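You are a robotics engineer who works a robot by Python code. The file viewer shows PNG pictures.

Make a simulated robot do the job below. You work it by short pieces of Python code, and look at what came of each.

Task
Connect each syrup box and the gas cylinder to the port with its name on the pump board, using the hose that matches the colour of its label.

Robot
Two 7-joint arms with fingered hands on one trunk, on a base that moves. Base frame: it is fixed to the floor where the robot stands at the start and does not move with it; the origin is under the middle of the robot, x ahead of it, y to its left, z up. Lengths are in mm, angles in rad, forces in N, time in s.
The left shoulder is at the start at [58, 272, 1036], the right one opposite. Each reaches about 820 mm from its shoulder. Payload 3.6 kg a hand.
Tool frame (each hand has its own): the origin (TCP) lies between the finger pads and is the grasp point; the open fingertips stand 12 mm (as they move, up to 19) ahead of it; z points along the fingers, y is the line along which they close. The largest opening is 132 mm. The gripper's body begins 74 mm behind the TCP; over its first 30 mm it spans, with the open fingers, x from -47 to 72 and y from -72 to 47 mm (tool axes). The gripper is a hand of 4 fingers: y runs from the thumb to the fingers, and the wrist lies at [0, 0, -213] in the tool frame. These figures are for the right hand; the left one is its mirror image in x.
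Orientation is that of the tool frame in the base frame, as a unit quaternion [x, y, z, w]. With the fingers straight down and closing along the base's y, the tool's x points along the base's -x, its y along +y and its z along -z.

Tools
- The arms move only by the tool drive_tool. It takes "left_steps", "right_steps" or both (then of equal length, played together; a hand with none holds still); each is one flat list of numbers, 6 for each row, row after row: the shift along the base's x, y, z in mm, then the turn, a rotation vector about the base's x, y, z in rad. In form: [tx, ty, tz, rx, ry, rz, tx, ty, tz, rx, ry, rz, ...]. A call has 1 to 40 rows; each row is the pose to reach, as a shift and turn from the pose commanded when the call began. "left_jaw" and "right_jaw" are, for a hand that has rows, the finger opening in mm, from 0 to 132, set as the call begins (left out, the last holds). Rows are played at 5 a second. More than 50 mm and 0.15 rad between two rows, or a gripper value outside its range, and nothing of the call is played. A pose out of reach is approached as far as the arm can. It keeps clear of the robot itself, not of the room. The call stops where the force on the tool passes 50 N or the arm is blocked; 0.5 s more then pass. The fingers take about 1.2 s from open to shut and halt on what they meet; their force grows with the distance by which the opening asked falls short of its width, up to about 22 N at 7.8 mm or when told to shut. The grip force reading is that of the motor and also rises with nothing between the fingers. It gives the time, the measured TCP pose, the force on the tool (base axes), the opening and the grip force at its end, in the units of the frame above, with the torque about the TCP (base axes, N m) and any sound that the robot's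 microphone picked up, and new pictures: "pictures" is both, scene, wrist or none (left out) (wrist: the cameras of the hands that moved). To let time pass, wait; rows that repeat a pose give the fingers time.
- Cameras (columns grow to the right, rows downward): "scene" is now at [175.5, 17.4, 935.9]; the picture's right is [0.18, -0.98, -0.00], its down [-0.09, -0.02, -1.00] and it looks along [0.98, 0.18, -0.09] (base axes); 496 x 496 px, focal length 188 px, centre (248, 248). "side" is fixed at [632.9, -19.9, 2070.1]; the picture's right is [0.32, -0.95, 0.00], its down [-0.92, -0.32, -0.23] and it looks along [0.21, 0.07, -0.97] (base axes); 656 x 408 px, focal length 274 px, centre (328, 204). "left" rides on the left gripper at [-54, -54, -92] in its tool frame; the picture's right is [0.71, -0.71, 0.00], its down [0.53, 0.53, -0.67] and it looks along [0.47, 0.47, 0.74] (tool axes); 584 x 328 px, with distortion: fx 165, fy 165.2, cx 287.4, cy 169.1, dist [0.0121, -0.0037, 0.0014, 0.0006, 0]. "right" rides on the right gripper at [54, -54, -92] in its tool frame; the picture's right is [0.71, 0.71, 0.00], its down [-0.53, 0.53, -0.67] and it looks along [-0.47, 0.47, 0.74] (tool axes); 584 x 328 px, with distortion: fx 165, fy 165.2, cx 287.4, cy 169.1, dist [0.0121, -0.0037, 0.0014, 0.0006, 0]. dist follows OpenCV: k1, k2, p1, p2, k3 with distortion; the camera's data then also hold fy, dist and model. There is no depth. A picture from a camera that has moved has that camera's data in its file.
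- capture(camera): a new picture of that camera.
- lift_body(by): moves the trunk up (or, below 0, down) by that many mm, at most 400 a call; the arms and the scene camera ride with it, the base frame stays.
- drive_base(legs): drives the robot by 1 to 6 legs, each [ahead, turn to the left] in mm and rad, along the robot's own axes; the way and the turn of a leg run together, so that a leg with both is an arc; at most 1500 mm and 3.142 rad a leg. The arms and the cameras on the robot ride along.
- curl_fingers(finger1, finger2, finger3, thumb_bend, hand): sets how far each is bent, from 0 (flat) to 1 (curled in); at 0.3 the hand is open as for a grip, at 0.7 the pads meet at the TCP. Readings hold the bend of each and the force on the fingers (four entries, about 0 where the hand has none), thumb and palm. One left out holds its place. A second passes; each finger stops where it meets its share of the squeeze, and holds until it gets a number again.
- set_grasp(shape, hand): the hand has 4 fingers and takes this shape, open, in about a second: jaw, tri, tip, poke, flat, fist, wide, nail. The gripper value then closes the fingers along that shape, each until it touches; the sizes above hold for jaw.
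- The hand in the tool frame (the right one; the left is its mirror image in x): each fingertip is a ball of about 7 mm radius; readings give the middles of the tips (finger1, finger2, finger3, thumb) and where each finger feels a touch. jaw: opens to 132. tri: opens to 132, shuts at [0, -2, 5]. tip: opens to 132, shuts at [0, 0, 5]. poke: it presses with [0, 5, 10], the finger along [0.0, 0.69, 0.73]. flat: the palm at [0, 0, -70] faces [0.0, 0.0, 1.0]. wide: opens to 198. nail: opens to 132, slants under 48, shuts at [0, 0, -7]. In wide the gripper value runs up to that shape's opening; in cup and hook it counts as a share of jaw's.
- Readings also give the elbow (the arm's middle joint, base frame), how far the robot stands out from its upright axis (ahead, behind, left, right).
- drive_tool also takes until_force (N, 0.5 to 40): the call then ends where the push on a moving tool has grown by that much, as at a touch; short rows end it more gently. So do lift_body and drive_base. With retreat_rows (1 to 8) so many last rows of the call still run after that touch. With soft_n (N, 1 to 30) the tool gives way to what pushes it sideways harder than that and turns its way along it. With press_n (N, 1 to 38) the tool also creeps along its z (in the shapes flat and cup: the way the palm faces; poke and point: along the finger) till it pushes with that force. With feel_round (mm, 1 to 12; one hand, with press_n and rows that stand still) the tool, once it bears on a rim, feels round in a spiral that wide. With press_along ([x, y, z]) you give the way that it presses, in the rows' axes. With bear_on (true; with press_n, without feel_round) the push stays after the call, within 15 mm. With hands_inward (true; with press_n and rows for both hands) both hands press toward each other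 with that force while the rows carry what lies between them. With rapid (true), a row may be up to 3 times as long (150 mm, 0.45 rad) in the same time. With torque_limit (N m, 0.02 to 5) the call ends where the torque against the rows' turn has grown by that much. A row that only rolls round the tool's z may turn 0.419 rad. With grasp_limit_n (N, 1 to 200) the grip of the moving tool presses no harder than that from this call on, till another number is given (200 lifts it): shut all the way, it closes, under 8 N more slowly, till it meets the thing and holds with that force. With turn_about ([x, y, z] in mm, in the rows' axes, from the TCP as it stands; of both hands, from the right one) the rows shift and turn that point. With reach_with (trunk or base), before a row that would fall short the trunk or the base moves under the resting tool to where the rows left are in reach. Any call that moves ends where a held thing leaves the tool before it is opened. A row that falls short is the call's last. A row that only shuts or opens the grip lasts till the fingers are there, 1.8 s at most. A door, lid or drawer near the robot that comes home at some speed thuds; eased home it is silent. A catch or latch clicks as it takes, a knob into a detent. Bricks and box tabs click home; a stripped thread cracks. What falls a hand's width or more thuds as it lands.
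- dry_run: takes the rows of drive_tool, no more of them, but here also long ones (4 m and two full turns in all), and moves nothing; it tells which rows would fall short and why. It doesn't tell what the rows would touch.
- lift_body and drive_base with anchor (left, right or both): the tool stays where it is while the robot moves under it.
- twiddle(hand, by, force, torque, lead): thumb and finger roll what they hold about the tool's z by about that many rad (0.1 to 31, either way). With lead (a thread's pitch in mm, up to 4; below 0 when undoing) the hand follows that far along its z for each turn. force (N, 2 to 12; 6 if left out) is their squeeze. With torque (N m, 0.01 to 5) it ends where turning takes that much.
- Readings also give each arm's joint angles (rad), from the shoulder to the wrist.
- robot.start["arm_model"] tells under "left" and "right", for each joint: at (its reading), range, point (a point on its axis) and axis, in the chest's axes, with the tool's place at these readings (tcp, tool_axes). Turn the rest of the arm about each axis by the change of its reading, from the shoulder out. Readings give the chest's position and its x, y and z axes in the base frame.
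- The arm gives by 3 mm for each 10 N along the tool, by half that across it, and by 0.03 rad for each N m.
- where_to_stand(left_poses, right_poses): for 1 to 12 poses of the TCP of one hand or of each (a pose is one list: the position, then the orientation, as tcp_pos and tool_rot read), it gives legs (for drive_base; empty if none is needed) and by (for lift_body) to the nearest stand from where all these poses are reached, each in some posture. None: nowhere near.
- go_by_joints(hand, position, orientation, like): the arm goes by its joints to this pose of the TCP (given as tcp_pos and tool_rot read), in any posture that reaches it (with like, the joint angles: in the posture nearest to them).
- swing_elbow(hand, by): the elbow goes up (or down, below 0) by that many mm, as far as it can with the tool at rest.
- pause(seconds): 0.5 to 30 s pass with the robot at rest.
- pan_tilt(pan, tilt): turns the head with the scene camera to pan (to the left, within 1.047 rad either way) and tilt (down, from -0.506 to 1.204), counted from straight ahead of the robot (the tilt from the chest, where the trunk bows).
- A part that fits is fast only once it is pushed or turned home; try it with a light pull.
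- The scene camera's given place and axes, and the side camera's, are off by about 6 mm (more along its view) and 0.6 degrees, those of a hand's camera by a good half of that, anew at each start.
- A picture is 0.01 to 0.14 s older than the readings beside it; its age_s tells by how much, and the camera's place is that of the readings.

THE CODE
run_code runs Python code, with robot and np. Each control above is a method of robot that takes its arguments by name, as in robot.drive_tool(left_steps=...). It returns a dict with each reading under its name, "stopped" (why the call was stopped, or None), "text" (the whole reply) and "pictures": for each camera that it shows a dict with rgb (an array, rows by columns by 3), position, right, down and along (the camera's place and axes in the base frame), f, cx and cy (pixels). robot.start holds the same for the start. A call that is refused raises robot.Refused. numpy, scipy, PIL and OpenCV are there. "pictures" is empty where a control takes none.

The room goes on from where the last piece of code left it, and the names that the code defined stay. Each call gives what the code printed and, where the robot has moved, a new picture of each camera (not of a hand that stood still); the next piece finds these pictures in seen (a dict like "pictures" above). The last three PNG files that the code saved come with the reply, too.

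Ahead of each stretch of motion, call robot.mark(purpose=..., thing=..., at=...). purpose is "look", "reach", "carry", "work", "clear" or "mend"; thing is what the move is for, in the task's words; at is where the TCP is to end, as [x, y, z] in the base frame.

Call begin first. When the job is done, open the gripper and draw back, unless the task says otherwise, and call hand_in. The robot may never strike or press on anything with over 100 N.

Request:
begin()

```text
The code runs in /workdir/runs/start0.
time_s: 0.0
left_tcp_pos: [482.2, 227.1, 1208.3]
left_tool_rot: [0.0, 1.0, 0.0, 0.0]
left_contact_force: [0.2, 0.7, 0.3]
left_ft_torque: [-0.02, 0.03, -0.04]
left_grip_width: 131.9
left_grasp_force: 0.0
left_shape: jaw
left_bend: [0.3, 0.3, 0.3, 0.3]
left_finger forces: [0.0, 0.0, 0.0, 0.0, 0.0, 0.0]
left_fingertips: [[-72.5, -0.4, 5.4], [0.0, 72.9, 5.2], [73.4, 0.6, 5.0], [-0.5, -73.2, 5.3]]
left_joint angles: [2.592, 0.792, -2.051, 0.796, -0.681, 2.012, -1.117]
left_elbow: [247.4, 318.2, 1281.6]
right_tcp_pos: [457.2, -194.7, 1208.3]
right_tool_rot: [0.0, 1.0, 0.0, 0.0]
right_contact_force: [0.6, 0.8, -0.4]
right_ft_torque: [0.03, 0.01, 0.02]
right_grip_width: 132.0
right_grasp_force: 0.1
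right_shape: jaw
right_bend: [0.3, 0.3, 0.3, 0.3]
right_finger forces: [0.0, 0.1, 0.0, 0.1, 0.1, 0.1]
right_fingertips: [[72.6, 0.4, 5.9], [-0.4, 71.0, 5.1], [-72.1, -0.7, 5.2], [-0.1, -73.0, 4.8]]
right_joint angles: [2.583, 0.836, -1.855, 0.946, -0.74, 2.012, 2.217]
right_elbow: [244.6, -332.8, 1279.3]
trunk travel left (down, up): [-279.0, 396.0]
robot x, y, heading: [-1.2, 0.9, -0.006]
stands out: [563.0, 250.0, 398.0, 409.0]
chest position: [25.1, -0.2, 1002.3]
chest axes: [[0.9937, 0.0, -0.1124], [0.0, 1.0, 0.0], [0.1124, 0.0, 0.9937]]
head pan, tilt: [0.18, 0.093]
at 0 s; pictures: scene, right, left, side
```

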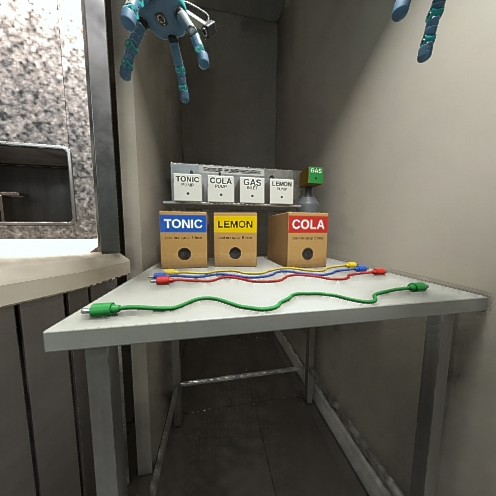

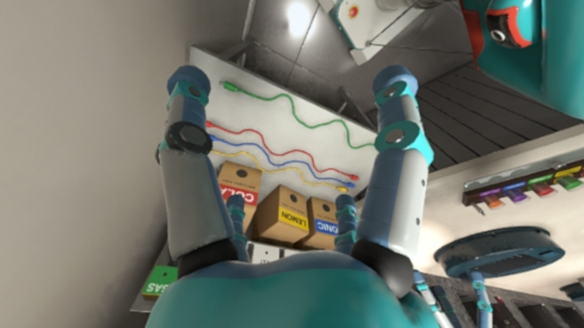

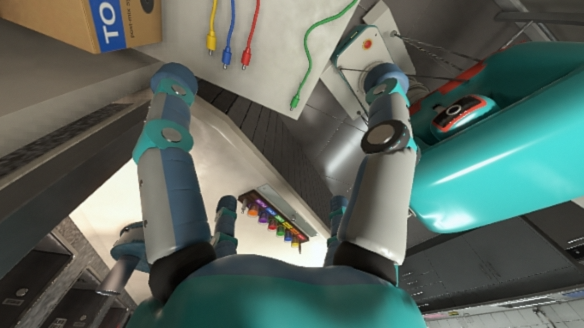

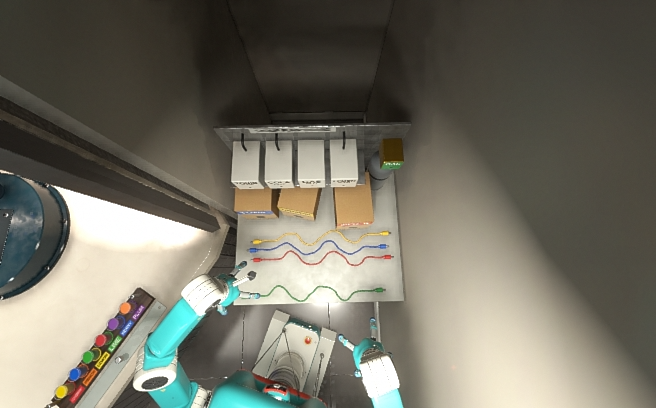

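```python
from PIL import Image
import cv2, os
print(os.getcwd())
print(robot.start.keys())
P=robot.start['pictures']
for k,v in P.items():
    print(k,{a:(b if a!='rgb' else b.shape) for a,b in v.items()})
def crop(p,box,s,name):
    im=Image.fromarray(p['rgb']).crop(box); im=im.resize((im.width*s,im.height*s),Image.LANCZOS); im.save(name); return name
crop(P['scene'],(140,140,400,300),5,'a.png')
crop(P['side'],(200,100,430,320),5,'b.png')
print(robot.start['arm_model'])
```

```text
/workdir/runs/start0
dict_keys(['stopped', 'text', 'time_s', 'left_tcp_pos', 'left_tool_rot', 'left_contact_force', 'left_ft_torque', 'left_grip_width', 'left_grasp_force', 'left_shape', 'left_bend', 'left_finger forces', 'left_fingertips', 'left_joint angles', 'left_elbow', 'right_tcp_pos', 'right_tool_rot', 'right_contact_force', 'right_ft_torque', 'right_grip_width', 'right_grasp_force', 'right_shape', 'right_bend', 'right_finger forces', 'right_fingertips', 'right_joint angles', 'right_elbow', 'trunk travel left (down, up)', 'robot x, y, heading', 'stands out', 'chest position', 'chest axes', 'head pan, tilt', 'pictures', 'arm_model'])
scene {'position': array([175.5,  17.4, 935.9]), 'right': array([ 1.781e-01, -9.840e-01, -2.000e-04]), 'down': array([-0.0913, -0.0164, -0.9957]), 'along': array([ 0.9798,  0.1774, -0.0928]), 'f': 188.5, 'cx': 248.0, 'cy': 248.0, 'age_s': 0.025, 'rgb': (496, 496, 3)}
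right {'position': array([ 403.4, -251.4, 1300.4]), 'right': array([-7.068e-01,  7.075e-01,  7.000e-04]), 'down': array([0.526 , 0.5249, 0.6691]), 'along': array([ 0.4729,  0.4733, -0.7432]), 'f': 165.0, 'cx': 287.4, 'cy': 169.1, 'fy': 165.2, 'dist': array([ 0.0121, -0.0037,  0.0014,  0.0006,  0.    ]), 'model': 'radial', 'age_s': 0.032, 'rgb': (328, 584, 3)}
left {'position': array([ 536.1,  173.5, 1300.4]), 'right': array([-0.7064, -0.7078,  0.0009]), 'down': array([-0.5258,  0.5256,  0.6689]), 'along': array([-0.4739,  0.472 , -0.7434]), 'f': 165.0, 'cx': 287.4, 'cy': 169.1, 'fy': 165.2, 'dist': array([ 0.0121, -0.0037,  0.0014,  0.0006,  0.    ]), 'model': 'radial', 'age_s': 0.052, 'rgb': (328, 584, 3)}
side {'position': array([ 632.9,  -19.9, 2070.1]), 'right': array([ 0.3242, -0.946 ,  0.    ]), 'down': array([-0.9217, -0.3159, -0.225 ]), 'along': array([ 0.2128,  0.0729, -0.9744]), 'f': 273.5, 'cx': 328.0, 'cy': 204.0, 'age_s': 0.055, 'rgb': (408, 656, 3)}
{'left': {'at': [2.59146, 0.79308, -2.04989, 0.79517, -0.6812, 2.01167, -1.11631], 'range': [[-1.15192, 2.96706], [-0.40143, 2.56563], [-2.56563, 2.56563], [0.03491, 2.51327], [-2.86234, 2.86234], [-2.00713, 2.00713], [-3.00197, 3.00197]], 'point': [[18.9, 214.6, 1.4], [29.4, 271.6, 37.0], [72.4, 293.2, 117.3], [190.7, 320.7, 301.1], [257.7, 304.8, 369.0], [406.4, 227.2, 470.0], [412.6, 227.2, 415.3]], 'axis': [[0.0003, -0.9553, -0.2955], [-0.8529, -0.1545, 0.4987], [-0.4597, -0.2303, -0.8577], [0.6428, 0.58, -0.5003], [-0.7593, 0.3967, -0.5158], [0.4359, 0.8986, 0.0493], [-0.1129, 0.0002, 0.9936]], 'slides': [False, False, False, False, False, False, False], 'tcp': [430.5, 227.1, 258.4], 'tool_axes': [[-0.9936, -0.0003, -0.1129], [-0.0003, 1.0, -0.0003], [0.1129, -0.0002, -0.9936]]}, 'right': {'at': [2.58256, 0.83531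, -1.85476, 0.94527, -0.73967, 2.01149, 2.21622], 'range': [[-1.15192, 2.96706], [-0.40143, 2.56563], [-2.56563, 2.56563], [0.03491, 2.51327], [-2.86234, 2.86234], [-2.00713, 2.00713], [-3.00197, 3.00197]], 'point': [[18.9, -214.6, 1.4], [29.5, -271.6, 36.9], [72.1, -297.1, 116.3], [186.1, -331.1, 301.8], [250.1, -302.2, 368.2], [381.2, -195.7, 467.2], [387.4, -195.6, 412.5]], 'axis': [[-0.0003, -0.9553, 0.2955], [0.8483, -0.1567, -0.5058], [0.4554, -0.2718, 0.8478], [-0.7385, 0.4165, 0.5302], [0.6697, 0.5441, 0.5054], [-0.5981, 0.7986, -0.0672], [0.1124, 0.0006, -0.9937]], 'slides': [False, False, False, False, False, False, False], 'tcp': [405.2, -195.5, 255.6], 'tool_axes': [[-0.9937, -0.0004, -0.1124], [-0.0004, 1.0, 0.0005], [0.1124, 0.0006, -0.9937]]}}
at 0 s; pictures: a.png, b.png
```

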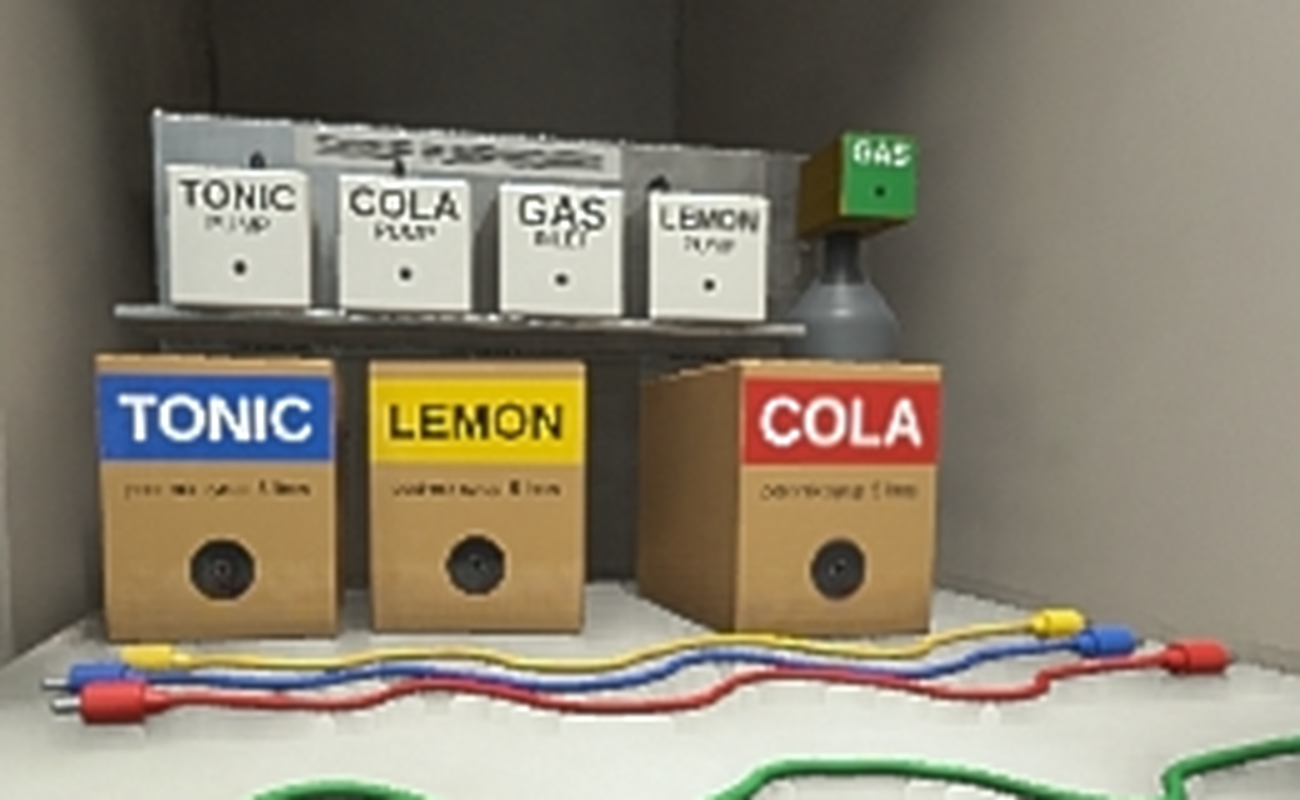

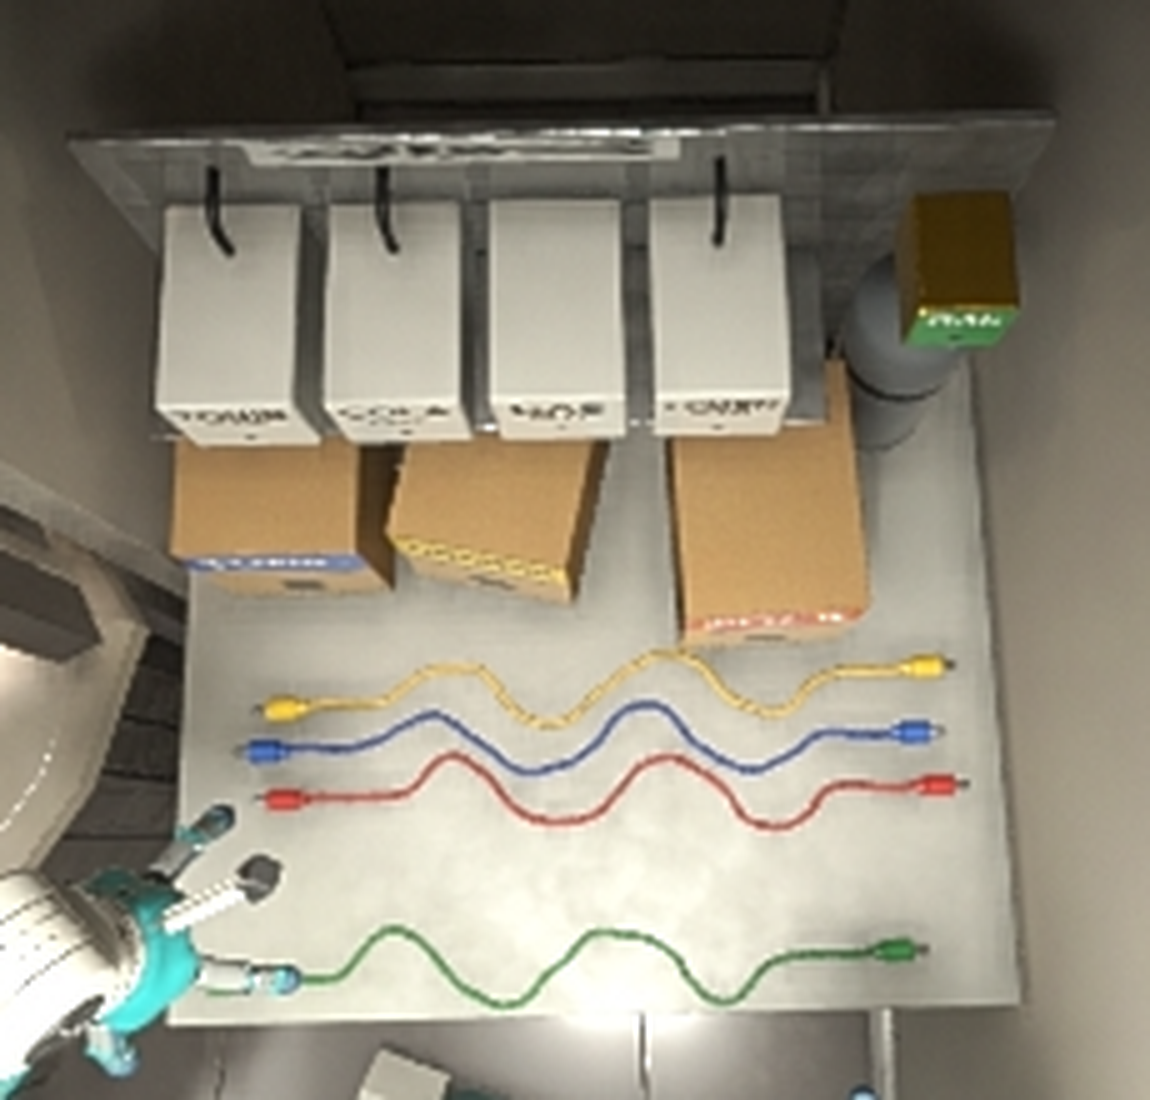

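```python
def cap(c,n=1):
    ims=[]
    for i in range(n):
        r=robot.capture(camera=c)
        p=r['pictures'][c] if 'pictures' in r else r
        ims.append(p['rgb'].astype(float))
    p=dict(p); p['rgb']=np.clip(np.mean(ims,0),0,255).astype(np.uint8); return p
S0={c:cap(c,4) for c in ['scene','side','left','right']}
def gcrop(p,box,s,name,step=10,grid=True):
    from PIL import ImageDraw
    im=Image.fromarray(p['rgb']).crop(box); im=im.resize((im.width*s,im.height*s),Image.BICUBIC)
    d=ImageDraw.Draw(im)
    if grid:
        for u in range((box[0]+step-1)//step*step,box[2],step):
            X=(u-box[0]+0.5)*s
            d.line([(X,0),(X,8)],fill=(255,0,255)); d.text((X+2,8),str(u),fill=(255,0,255))
        for v in range((box[1]+step-1)//step*step,box[3],step):
            Y=(v-box[1]+0.5)*s
            d.line([(0,Y),(8,Y)],fill=(255,0,255)); d.text((10,Y-4),str(v),fill=(255,0,255))
    im.save(name); return name
gcrop(S0['left'],(60,0,420,140),4,'a.png',20)
gcrop(S0['right'],(130,30,420,310),4,'b.png',20)
gcrop(S0['scene'],(30,230,496,370),3,'c.png',20)
print(robot.capture(camera='side')['text'])
```

```text
taken
at 0 s; pictures: a.png, b.png, c.png
```

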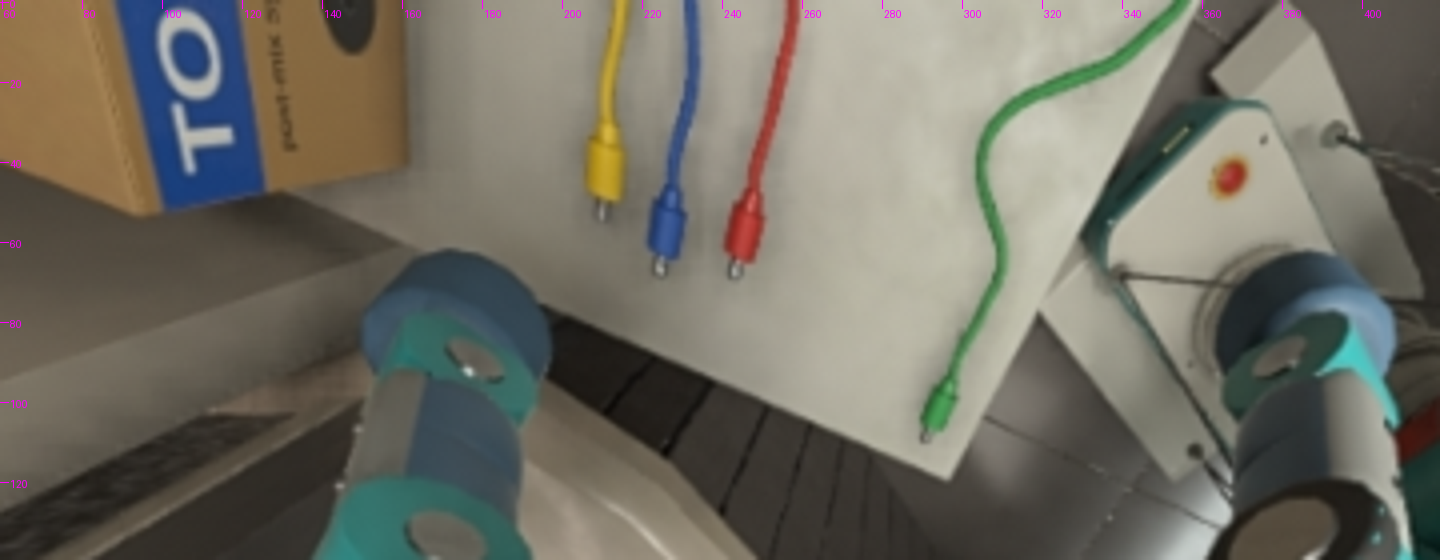

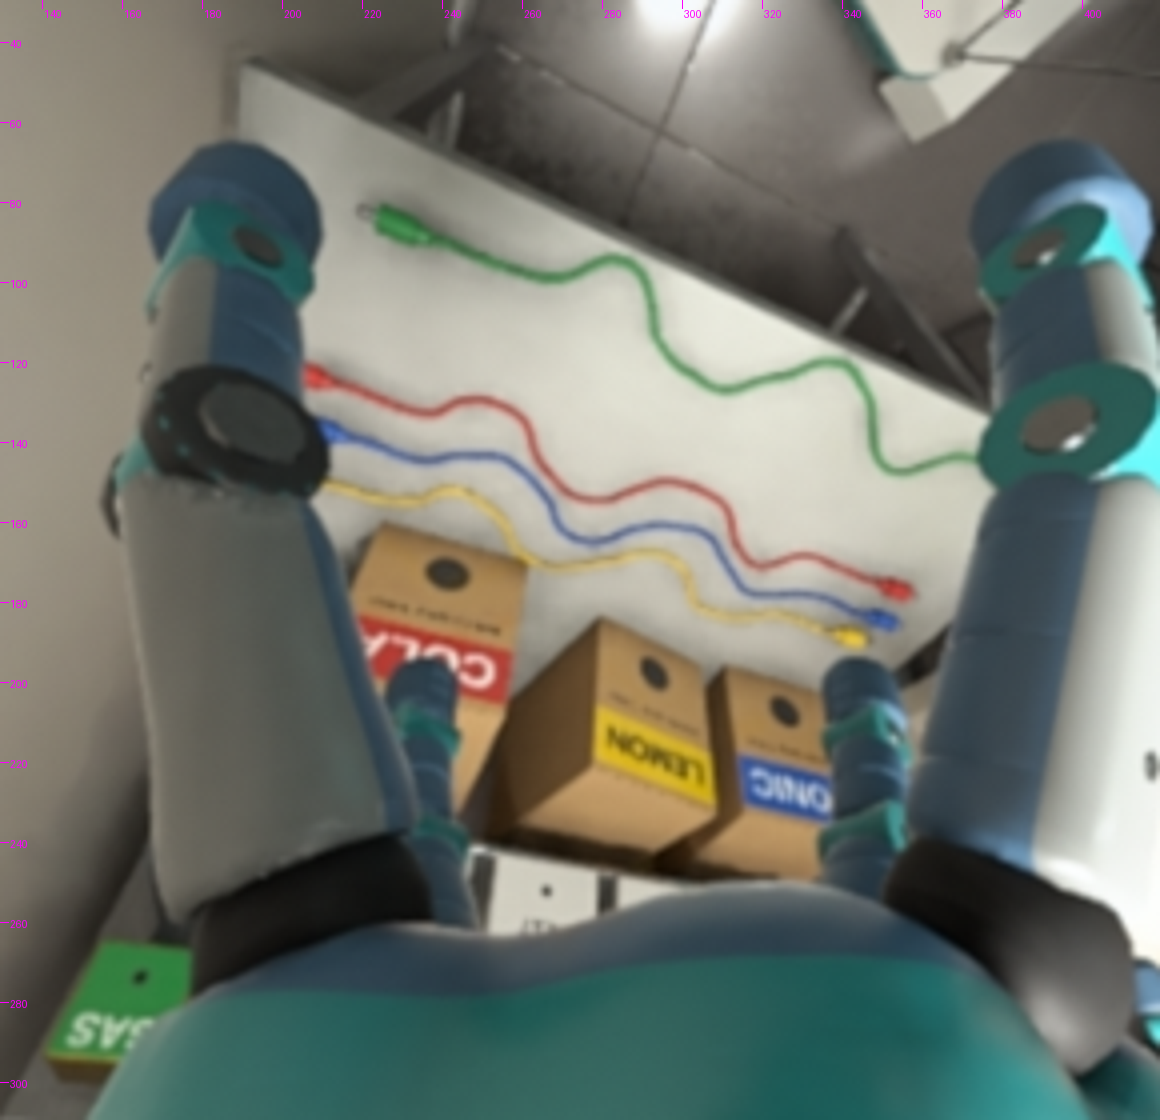

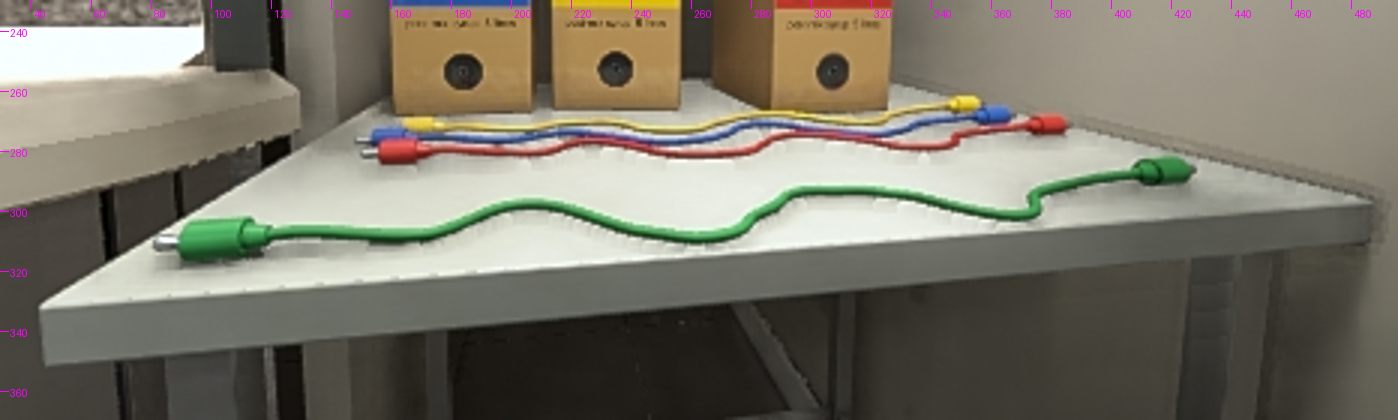

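```python
gcrop(S0['scene'],(145,160,245,290),11,'a.png',5)
gcrop(S0['scene'],(235,160,395,290),9,'b.png',5)
gcrop(S0['side'],(225,130,410,235),8,'c.png',5)
```

```text
at 0 s; pictures: a.png, b.png, c.png
```

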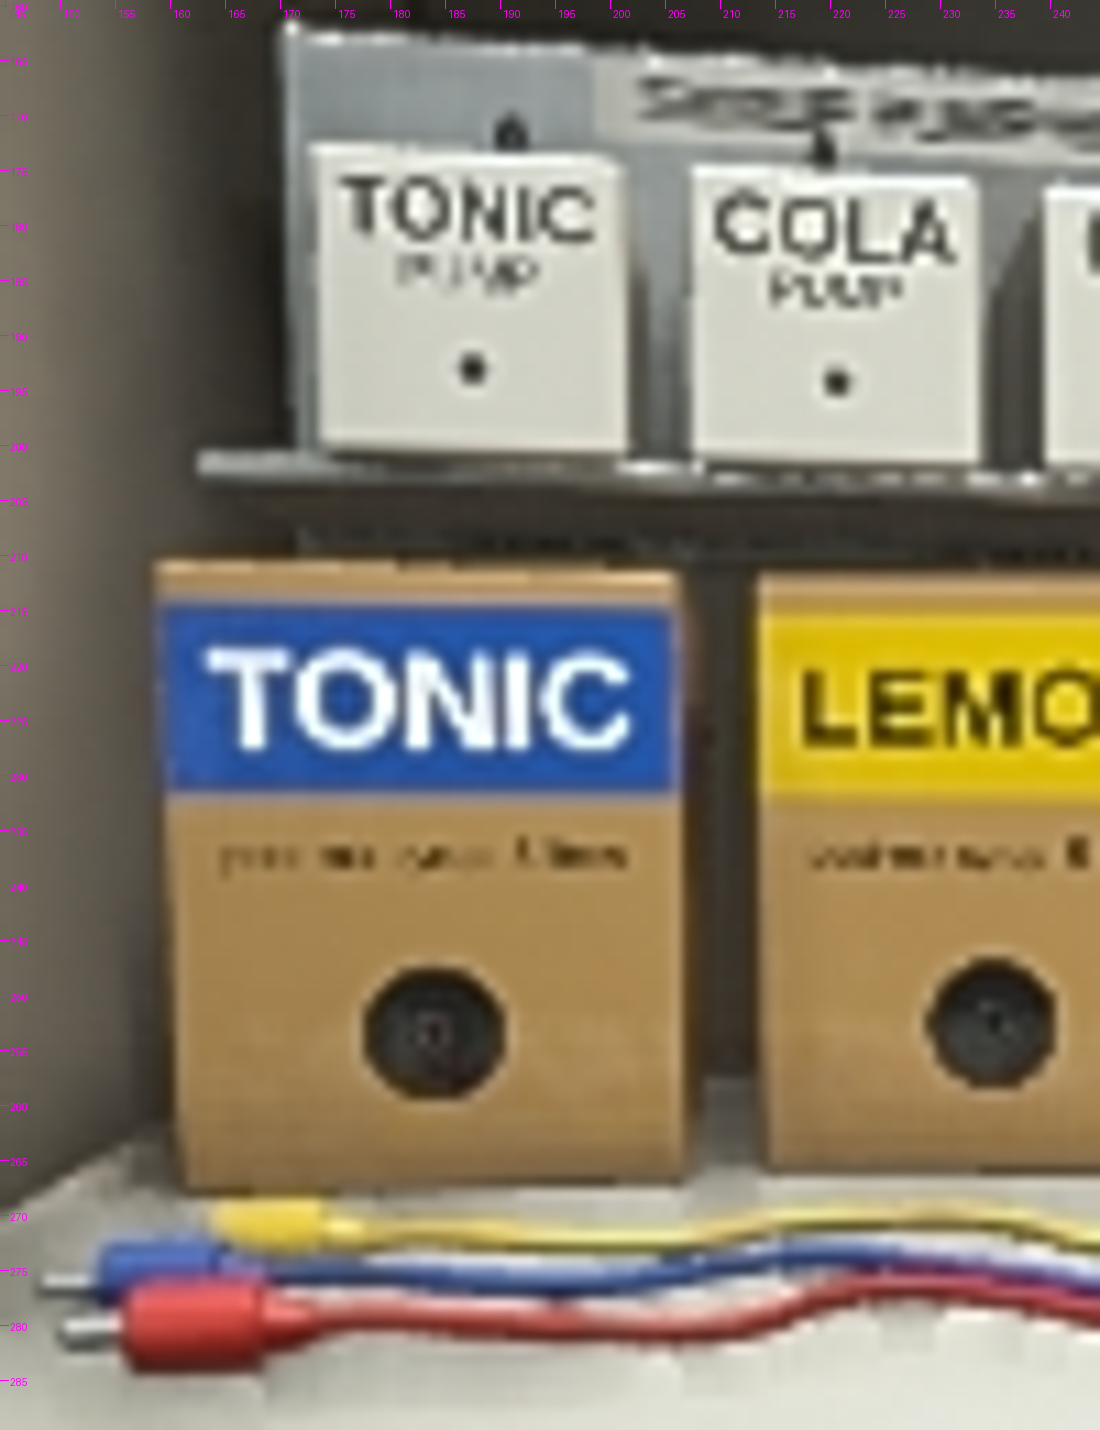

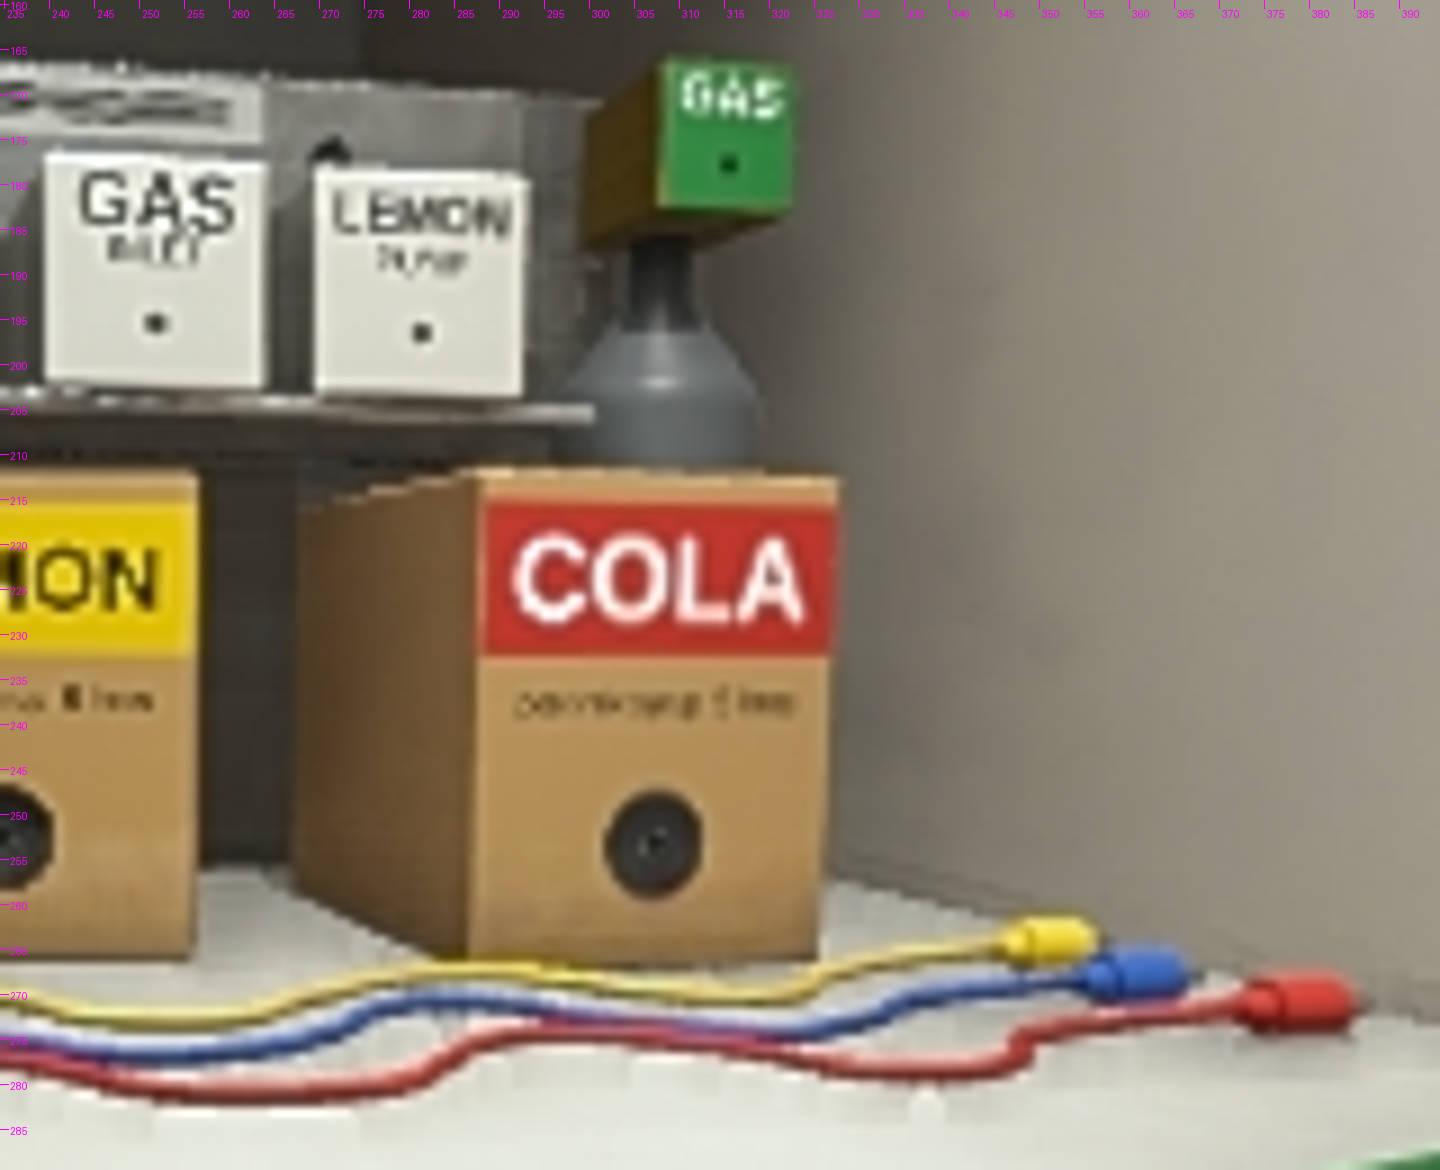

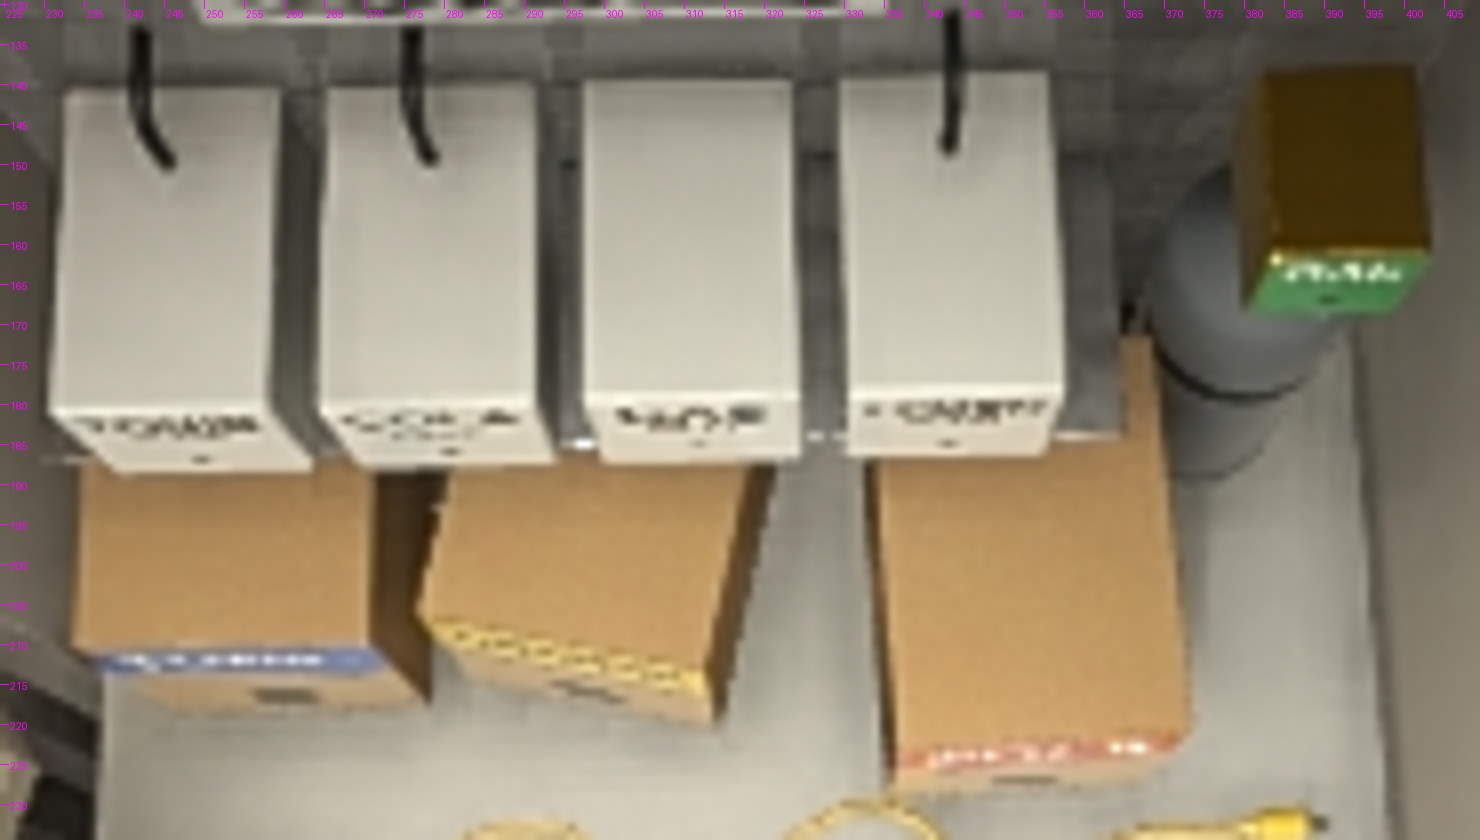

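```python
gcrop(S0['side'],(225,220,410,310),8,'a.png',5)
gcrop(S0['scene'],(35,290,135,360),10,'b.png',5)
gcrop(S0['scene'],(390,270,496,320),10,'c.png',5)
```

```text
at 0 s; pictures: a.png, b.png, c.png
```

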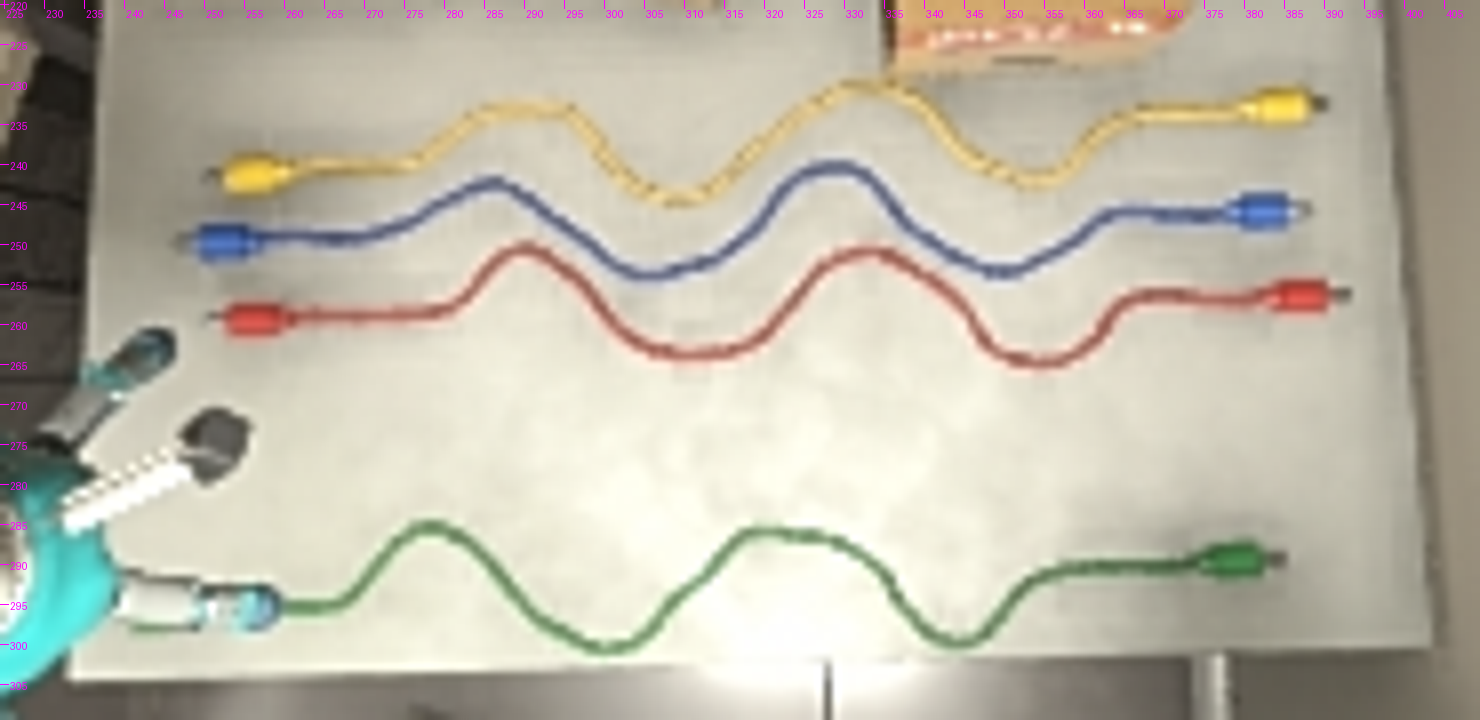

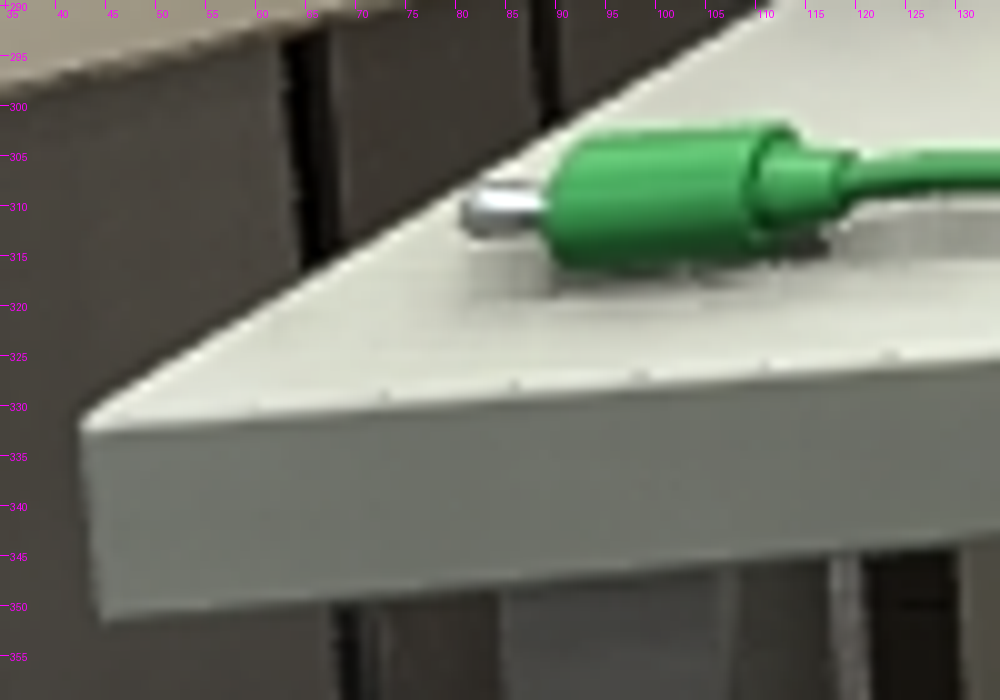

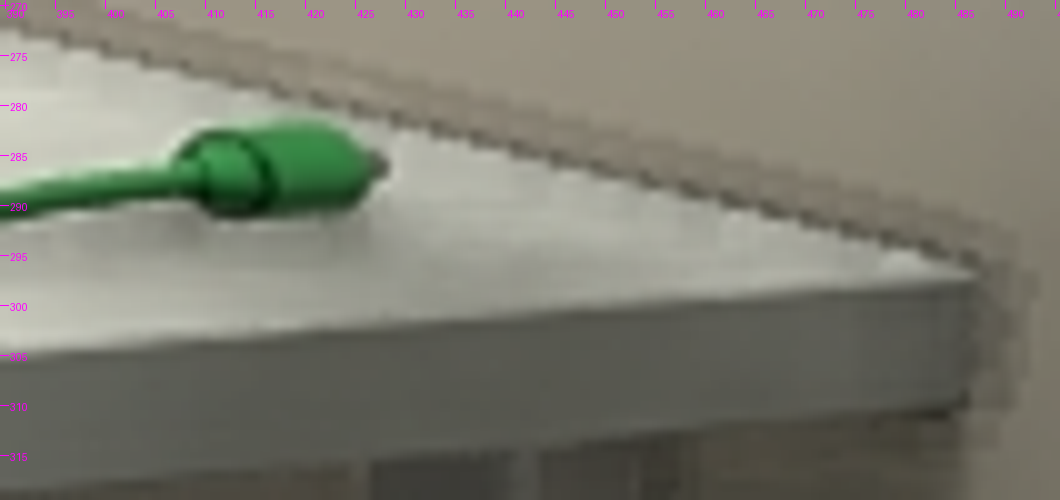

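```python
from scipy.spatial.transform import Rotation as Rot
from scipy.optimize import least_squares
np.set_printoptions(precision=1,suppress=True,linewidth=160)
def camR(p): 
    M=np.array([p['right'],p['down'],p['along']]).T
    return Rot.from_matrix(M).as_matrix()
def proj_raw(p,X,C=None,Rm=None):
    C=p['position'] if C is None else C; Rm=camR(p) if Rm is None else Rm
    q=(np.atleast_2d(X)-C)@Rm
    x=q[:,0]/q[:,2]; y=q[:,1]/q[:,2]
    if 'dist' in p:
        k1,k2,p1,p2,k3=p['dist']; r2=x*x+y*y; g=1+k1*r2+k2*r2**2+k3*r2**3
        x,y=x*g+2*p1*x*y+p2*(r2+2*x*x), y*g+p1*(r2+2*y*y)+2*p2*x*y
    return np.stack([p['f']*x+p['cx'],p.get('fy',p['f'])*y+p['cy']],1)
def ray_raw(p,uv,Rm=None):
    Rm=camR(p) if Rm is None else Rm
    if 'dist' in p:
        K=np.array([[p['f'],0,p['cx']],[0,p['fy'],p['cy']],[0,0,1]])
        x,y=cv2.undistortPoints(np.array([[uv]],float),K,np.array(p['dist']))[0,0]
    else: x,y=(uv[0]-p['cx'])/p['f'],(uv[1]-p['cy'])/p['f']
    d=Rm@np.array([x,y,1]); return d/np.linalg.norm(d)
OBS=[]
def add(view,o,s,d):
    for k,(X,Y) in d.items(): OBS.append((view,k,np.array([o[0]+X/s,o[1]+Y/s])))
add('scene',(145,160),11,dict(pT=(473,369),pC=(836,381),bT=(433,1032),bL=(992,1022),bT_TL=(153,562),bT_TR=(680,570),bT_BL=(183,1196),bT_BR=(691,1184),bL_TL=(757,571),
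   pT_TL=(308,144),pT_TR=(626,156),pT_BL=(320,447),pT_BR=(630,456),pC_TL=(692,163),pC_TR=(978,177),pC_BL=(693,459),pC_BR=(980,466),rL=(194,1328),uL=(160,1273),yL=(268,1224)))
add('scene',(235,160),9,dict(pG=(155,323),pL=(421,332),gas=(729,164),bC=(653,844),bC_TL=(484,467),bC_TR=(840,477),bC_BL=(468,965),bC_BR=(818,962),bL_TR=(199,471),bL_BR=(193,962),
   g_TL=(664,56),g_TR=(797,66),g_BL=(659,205),g_BR=(791,211),pG_TL=(44,151),pG_TR=(268,160),pG_BL=(45,383),pG_BR=(265,389),pL_TL=(314,166),pL_TR=(528,176),pL_BL=(314,393),pL_BR=(523,398),yR=(1058,939),uR=(1148,972),rR=(1305,1003)))
add('scene',(35,290),10,dict(gL=(665,197),tFL=(78,427))); add('scene',(390,270),10,dict(gR=(295,168),tFR=(985,274)))
add('side',(225,130),8,dict(pT=(203,459),pC=(451,451),pG=(699,443),pL=(948,443),gas=(1329,299),bT=(285,695),bL=(588,690),bC=(1024,780),bT_TL=(73,648),bT_TR=(367,641),bT_BR=(432,705),
   bL_TL=(416,609),bL_TR=(706,668),bL_BR=(718,727),bC_TL=(897,752),bC_TR=(1192,722),bC_BL=(890,798),pT_TL=(49,410),pT_TR=(269,404),pT_BL=(118,474),pT_BR=(314,470),
   pC_TL=(319,403),pC_TR=(537,398),pC_BL=(358,468),pC_BR=(555,464),pG_TL=(584,395),pG_TR=(801,390),pG_BL=(603,462),pG_BR=(799,458),pL_TL=(848,388),pL_TR=(1065,383),pL_BL=(848,457),pL_BR=(1046,453),
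   g_TL=(1272,253),g_TR=(1432,249),g_BL=(1247,313),g_BR=(1393,311)))
add('side',(225,220),8,dict(yL=(250,175),uL=(222,243),rL=(253,319),yR=(1286,105),uR=(1264,211),rR=(1301,296),gR=(1238,559),tFL=(68,681),tFR=(1434,647)))
add('left',(60,0),4,dict(yL=(605,170),uL=(667,230),rL=(744,233),gL=(938,410),tFL=(948,481),bT_BL=(410,165),bT_TL=(143,215)))
add('right',(130,30),4,dict(gR=(396,224),tFR=(243,60),bC=(447,573),bL=(654,673),bT=(785,711),pG=(546,891),gas=(140,977),rL=(898,589),uL=(883,621),yL=(852,637),bC_BR=(384,521),bC_BL=(528,563),bL_BR=(602,618),bT_BR=(727,665),g_TR=(47,1055),g_BR=(103,941)))
VIEWS={c:(c,S0[c]) for c in S0}
CAL={c:np.zeros(6) for c in S0}
def pose(c,p,cal=None):
    cal=CAL[c] if cal is None else cal
    Rm=camR(p); return p['position']+Rm@cal[:3], Rm@Rot.from_rotvec(cal[3:]/1000).as_matrix()
def tri(rays):
    A=np.zeros((3,3));b=np.zeros(3)
    for C,d in rays:
        M=np.eye(3)-np.outer(d,d);A+=M;b+=M@C
    return np.linalg.solve(A,b)
def bundle(extra=None):
    names=sorted({k for _,k,_ in OBS if sum(1 for o in OBS if o[1]==k)>1})
    X0=[]
    for k in names:
        rs=[]
        for v,kk,uv in OBS:
            if kk==k:
                c,p=VIEWS[v];C,Rm=pose(c,p);rs.append((C,ray_raw(p,uv,Rm)))
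        X0.append(tri(rs))
    cs=list(CAL); idx={k:i for i,k in enumerate(names)}
    grp={v:[(idx[k],uv) for vv,k,uv in OBS if vv==v and k in idx] for v in VIEWS}
    def f(x):
        cal={c:x[6*i:6*i+6] for i,c in enumerate(cs)};X=x[24:].reshape(-1,3);r=[]
        for v,g in grp.items():
            if not g: continue
            c,p=VIEWS[v];C,Rm=pose(c,p,cal[c])
            r.append(((proj_raw(p,X[[i for i,_ in g]],C,Rm)-np.array([u for _,u in g]))/0.4).ravel())
        for c in cs:
            sg=np.array([4,4,6,7,7,7.]) if c in('scene','side') else np.array([2.2,2.2,3,4.5,4.5,4.5])
            r.append(cal[c]/sg)
        if extra: r.append(np.array(extra({k:X[i] for k,i in idx.items()})))
        return np.concatenate(r)
    s=least_squares(f,np.concatenate([np.concatenate([CAL[c] for c in cs]),np.ravel(X0)]),loss='soft_l1')
    for i,c in enumerate(cs): CAL[c]=s.x[6*i:6*i+6]
    print('rms',np.sqrt(np.mean(s.fun**2)),CAL)
    return {k:s.x[24:].reshape(-1,3)[i] for k,i in idx.items()}
def ex(X):
    r=[]
    for grp in (['yL','uL','rL','gL','yR','uR','rR','gR'],['pT','pC','pG','pL'],['bT','bL','bC'],['tFL','tFR','bT_BL','bT_BR','bL_BR','bC_BL','bC_BR']):
        z=np.array([X[k][2] for k in grp]); r+=list((z-z.mean())/0.7)
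    return r
W=bundle(ex)
for k,v in W.items(): print(k,v)
```

```text
rms 0.4699487907045844 {'scene': array([-3.9,  1.7, -8.9, -8.8,  1.1, -4.2]), 'side': array([-2.3, -1.2,  2.3, -2.9,  1.7, -4. ]), 'left': array([ 2. , -0.1, -0.1, -0.6,  2.4,  2.6]), 'right': array([-1.7,  1.3,  0.4, -4.4, -1.4,  2.5])}
bC [831.8 -69.5 850.7]
bC_BL [805.3  -0.3 803.3]
bC_BR [ 860.3 -135.1  802.8]
bC_TL [801.5  -0.3 990.3]
bC_TR [ 863.9 -135.3  990.4]
bL [799.3 178.4 850.8]
bL_BR [810.4 106.4 803. ]
bL_TL [790.6 251.7 992.1]
bL_TR [810.3 104.2 990.7]
bT [740.7 338.2 850.8]
bT_BL [716.1 407.3 802.9]
bT_BR [767.6 268.9 802.9]
bT_TL [715.2 407.5 989.8]
bT_TR [767.8 268.3 990.7]
gL [392.9 281.6 814.3]
gR [ 613.3 -269.1  814.3]
g_BL [1021.9  -86.8 1130.2]
g_BR [1044.8 -149.7 1131.3]
g_TL [1022.9  -85.1 1198.2]
g_TR [1046.5 -147.8 1197.2]
gas [1032.2 -118.8 1150.6]
pC [ 858.   247.2 1061.3]
pC_BL [ 841.4  293.3 1034.4]
pC_BR [ 874.9  202.4 1034.8]
pC_TL [ 844.   292.4 1131.5]
pC_TR [ 877.9  201.8 1131.9]
pG [ 901.2  135.8 1061.2]
pG_BL [ 883.5  181.  1034.7]
pG_BR [ 916.9   90.6 1034.8]
pG_TL [ 886.6  181.7 1131. ]
pG_TR [ 920.4   90.5 1132.1]
pL [ 940.1   23.6 1061.2]
pL_BL [ 925.5   69.  1033.8]
pL_BR [ 959.3  -22.1 1034.2]
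pL_TL [ 928.6   71.1 1130.9]
pL_TR [ 962.6  -20.7 1131.4]
pT [ 815.5  357.8 1061.2]
pT_BL [ 799.5  404.1 1034.6]
pT_BR [ 833.5  312.7 1034.7]
pT_TL [ 801.3  405.7 1130.9]
pT_TR [ 836.2  312.6 1132.6]
rL [555.6 292.4 813.8]
rR [ 761.  -261.4  814.1]
tFL [343.5 316.1 802.7]
tFR [ 603.9 -383.6  802.7]
uL [590.2 324.6 814.4]
uR [ 799.8 -229.5  814.3]
yL [631.  324.  814.6]
yR [ 862.1 -222.3  814.3]
at 0 s; pictures: none, as the robot has not moved
```

```python
gcrop(S0['scene'],(105,0,235,115),9,'a.png',10)
gcrop(S0['right'],(130,50,440,328),4,'b.png',20)
gcrop(S0['side'],(120,240,420,408),5,'c.png',20)
yaw=np.arctan2(260.4,699.7); O=np.array([473.7,-33.7,802.8])
RT=Rot.from_rotvec([0,0,yaw]).as_matrix()
T=lambda X:(np.array(X)-O)@RT
B=lambda x:O+RT@np.array(x,float)
print(np.degrees(yaw))
for k,v in W.items(): print(k,T(v))
print('robot',T([0,0,0]))
```

```text
20.413228230884457
bC [ 323.1 -158.4   47.9]
bC_BL [322.4 -84.4   0.5]
bC_BR [ 327.  -229.8    0. ]
bC_TL [318.9 -83.1 187.5]
bC_TR [ 330.2 -231.4  187.6]
bL [379.1  85.2  48. ]
bL_BR [364.4  13.9   0.2]
bL_TL [396.6 156.9 189.3]
bL_TR [363.5  11.9 187.9]
bT [380.  255.4  48. ]
bT_BL [381.  328.7   0.1]
bT_BR [381.  181.1   0.1]
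bT_TL [380.2 329.3 187. ]
bT_TR [381.  180.5 187.9]
gL [ 34.2 323.7  11.5]
gR [  48.8 -269.3   11.5]
g_BL [ 495.3 -241.   327.4]
g_BR [ 494.8 -307.9  328.5]
g_TL [ 496.8 -239.7  395.4]
g_TR [ 497.1 -306.7  394.4]
gas [ 493.8 -274.5  347.8]
pC [458.2 129.2 258.5]
pC_BL [458.6 178.2 231.6]
pC_BR [458.3  81.4 232. ]
pC_TL [460.8 176.4 328.7]
pC_TR [461.   79.7 329.1]
pG [459.8   9.8 258.4]
pG_BL [458.9  58.3 231.9]
pG_BR [458.7 -38.1 232. ]
pG_TL [462.1  57.9 328.2]
pG_TR [462.  -39.4 329.3]
pL [ 457.1 -108.9  258.4]
pL_BL [459.3 -61.3 231. ]
pL_BR [ 459.2 -158.6  231.4]
pL_TL [462.9 -60.4 328.1]
pL_TR [ 462.7 -158.3  328.6]
pT [456.9 247.7 258.4]
pT_BL [458.  296.7 231.8]
pT_BR [458.  199.2 231.9]
pT_TL [460.3 297.6 328.1]
pT_TR [460.5 198.1 329.8]
rL [190.5 277.   11. ]
rR [ 189.8 -313.6   11.3]
tFL [ -0.  373.3  -0.1]
tFR [  -0.  -373.4   -0.1]
uL [234.1 295.1  11.6]
uR [ 237.3 -297.2   11.5]
yL [272.2 280.3  11.8]
yR [ 298.2 -312.2   11.5]
robot [-432.2  196.8 -802.8]
at 0 s; pictures: a.png, b.png, c.png
```

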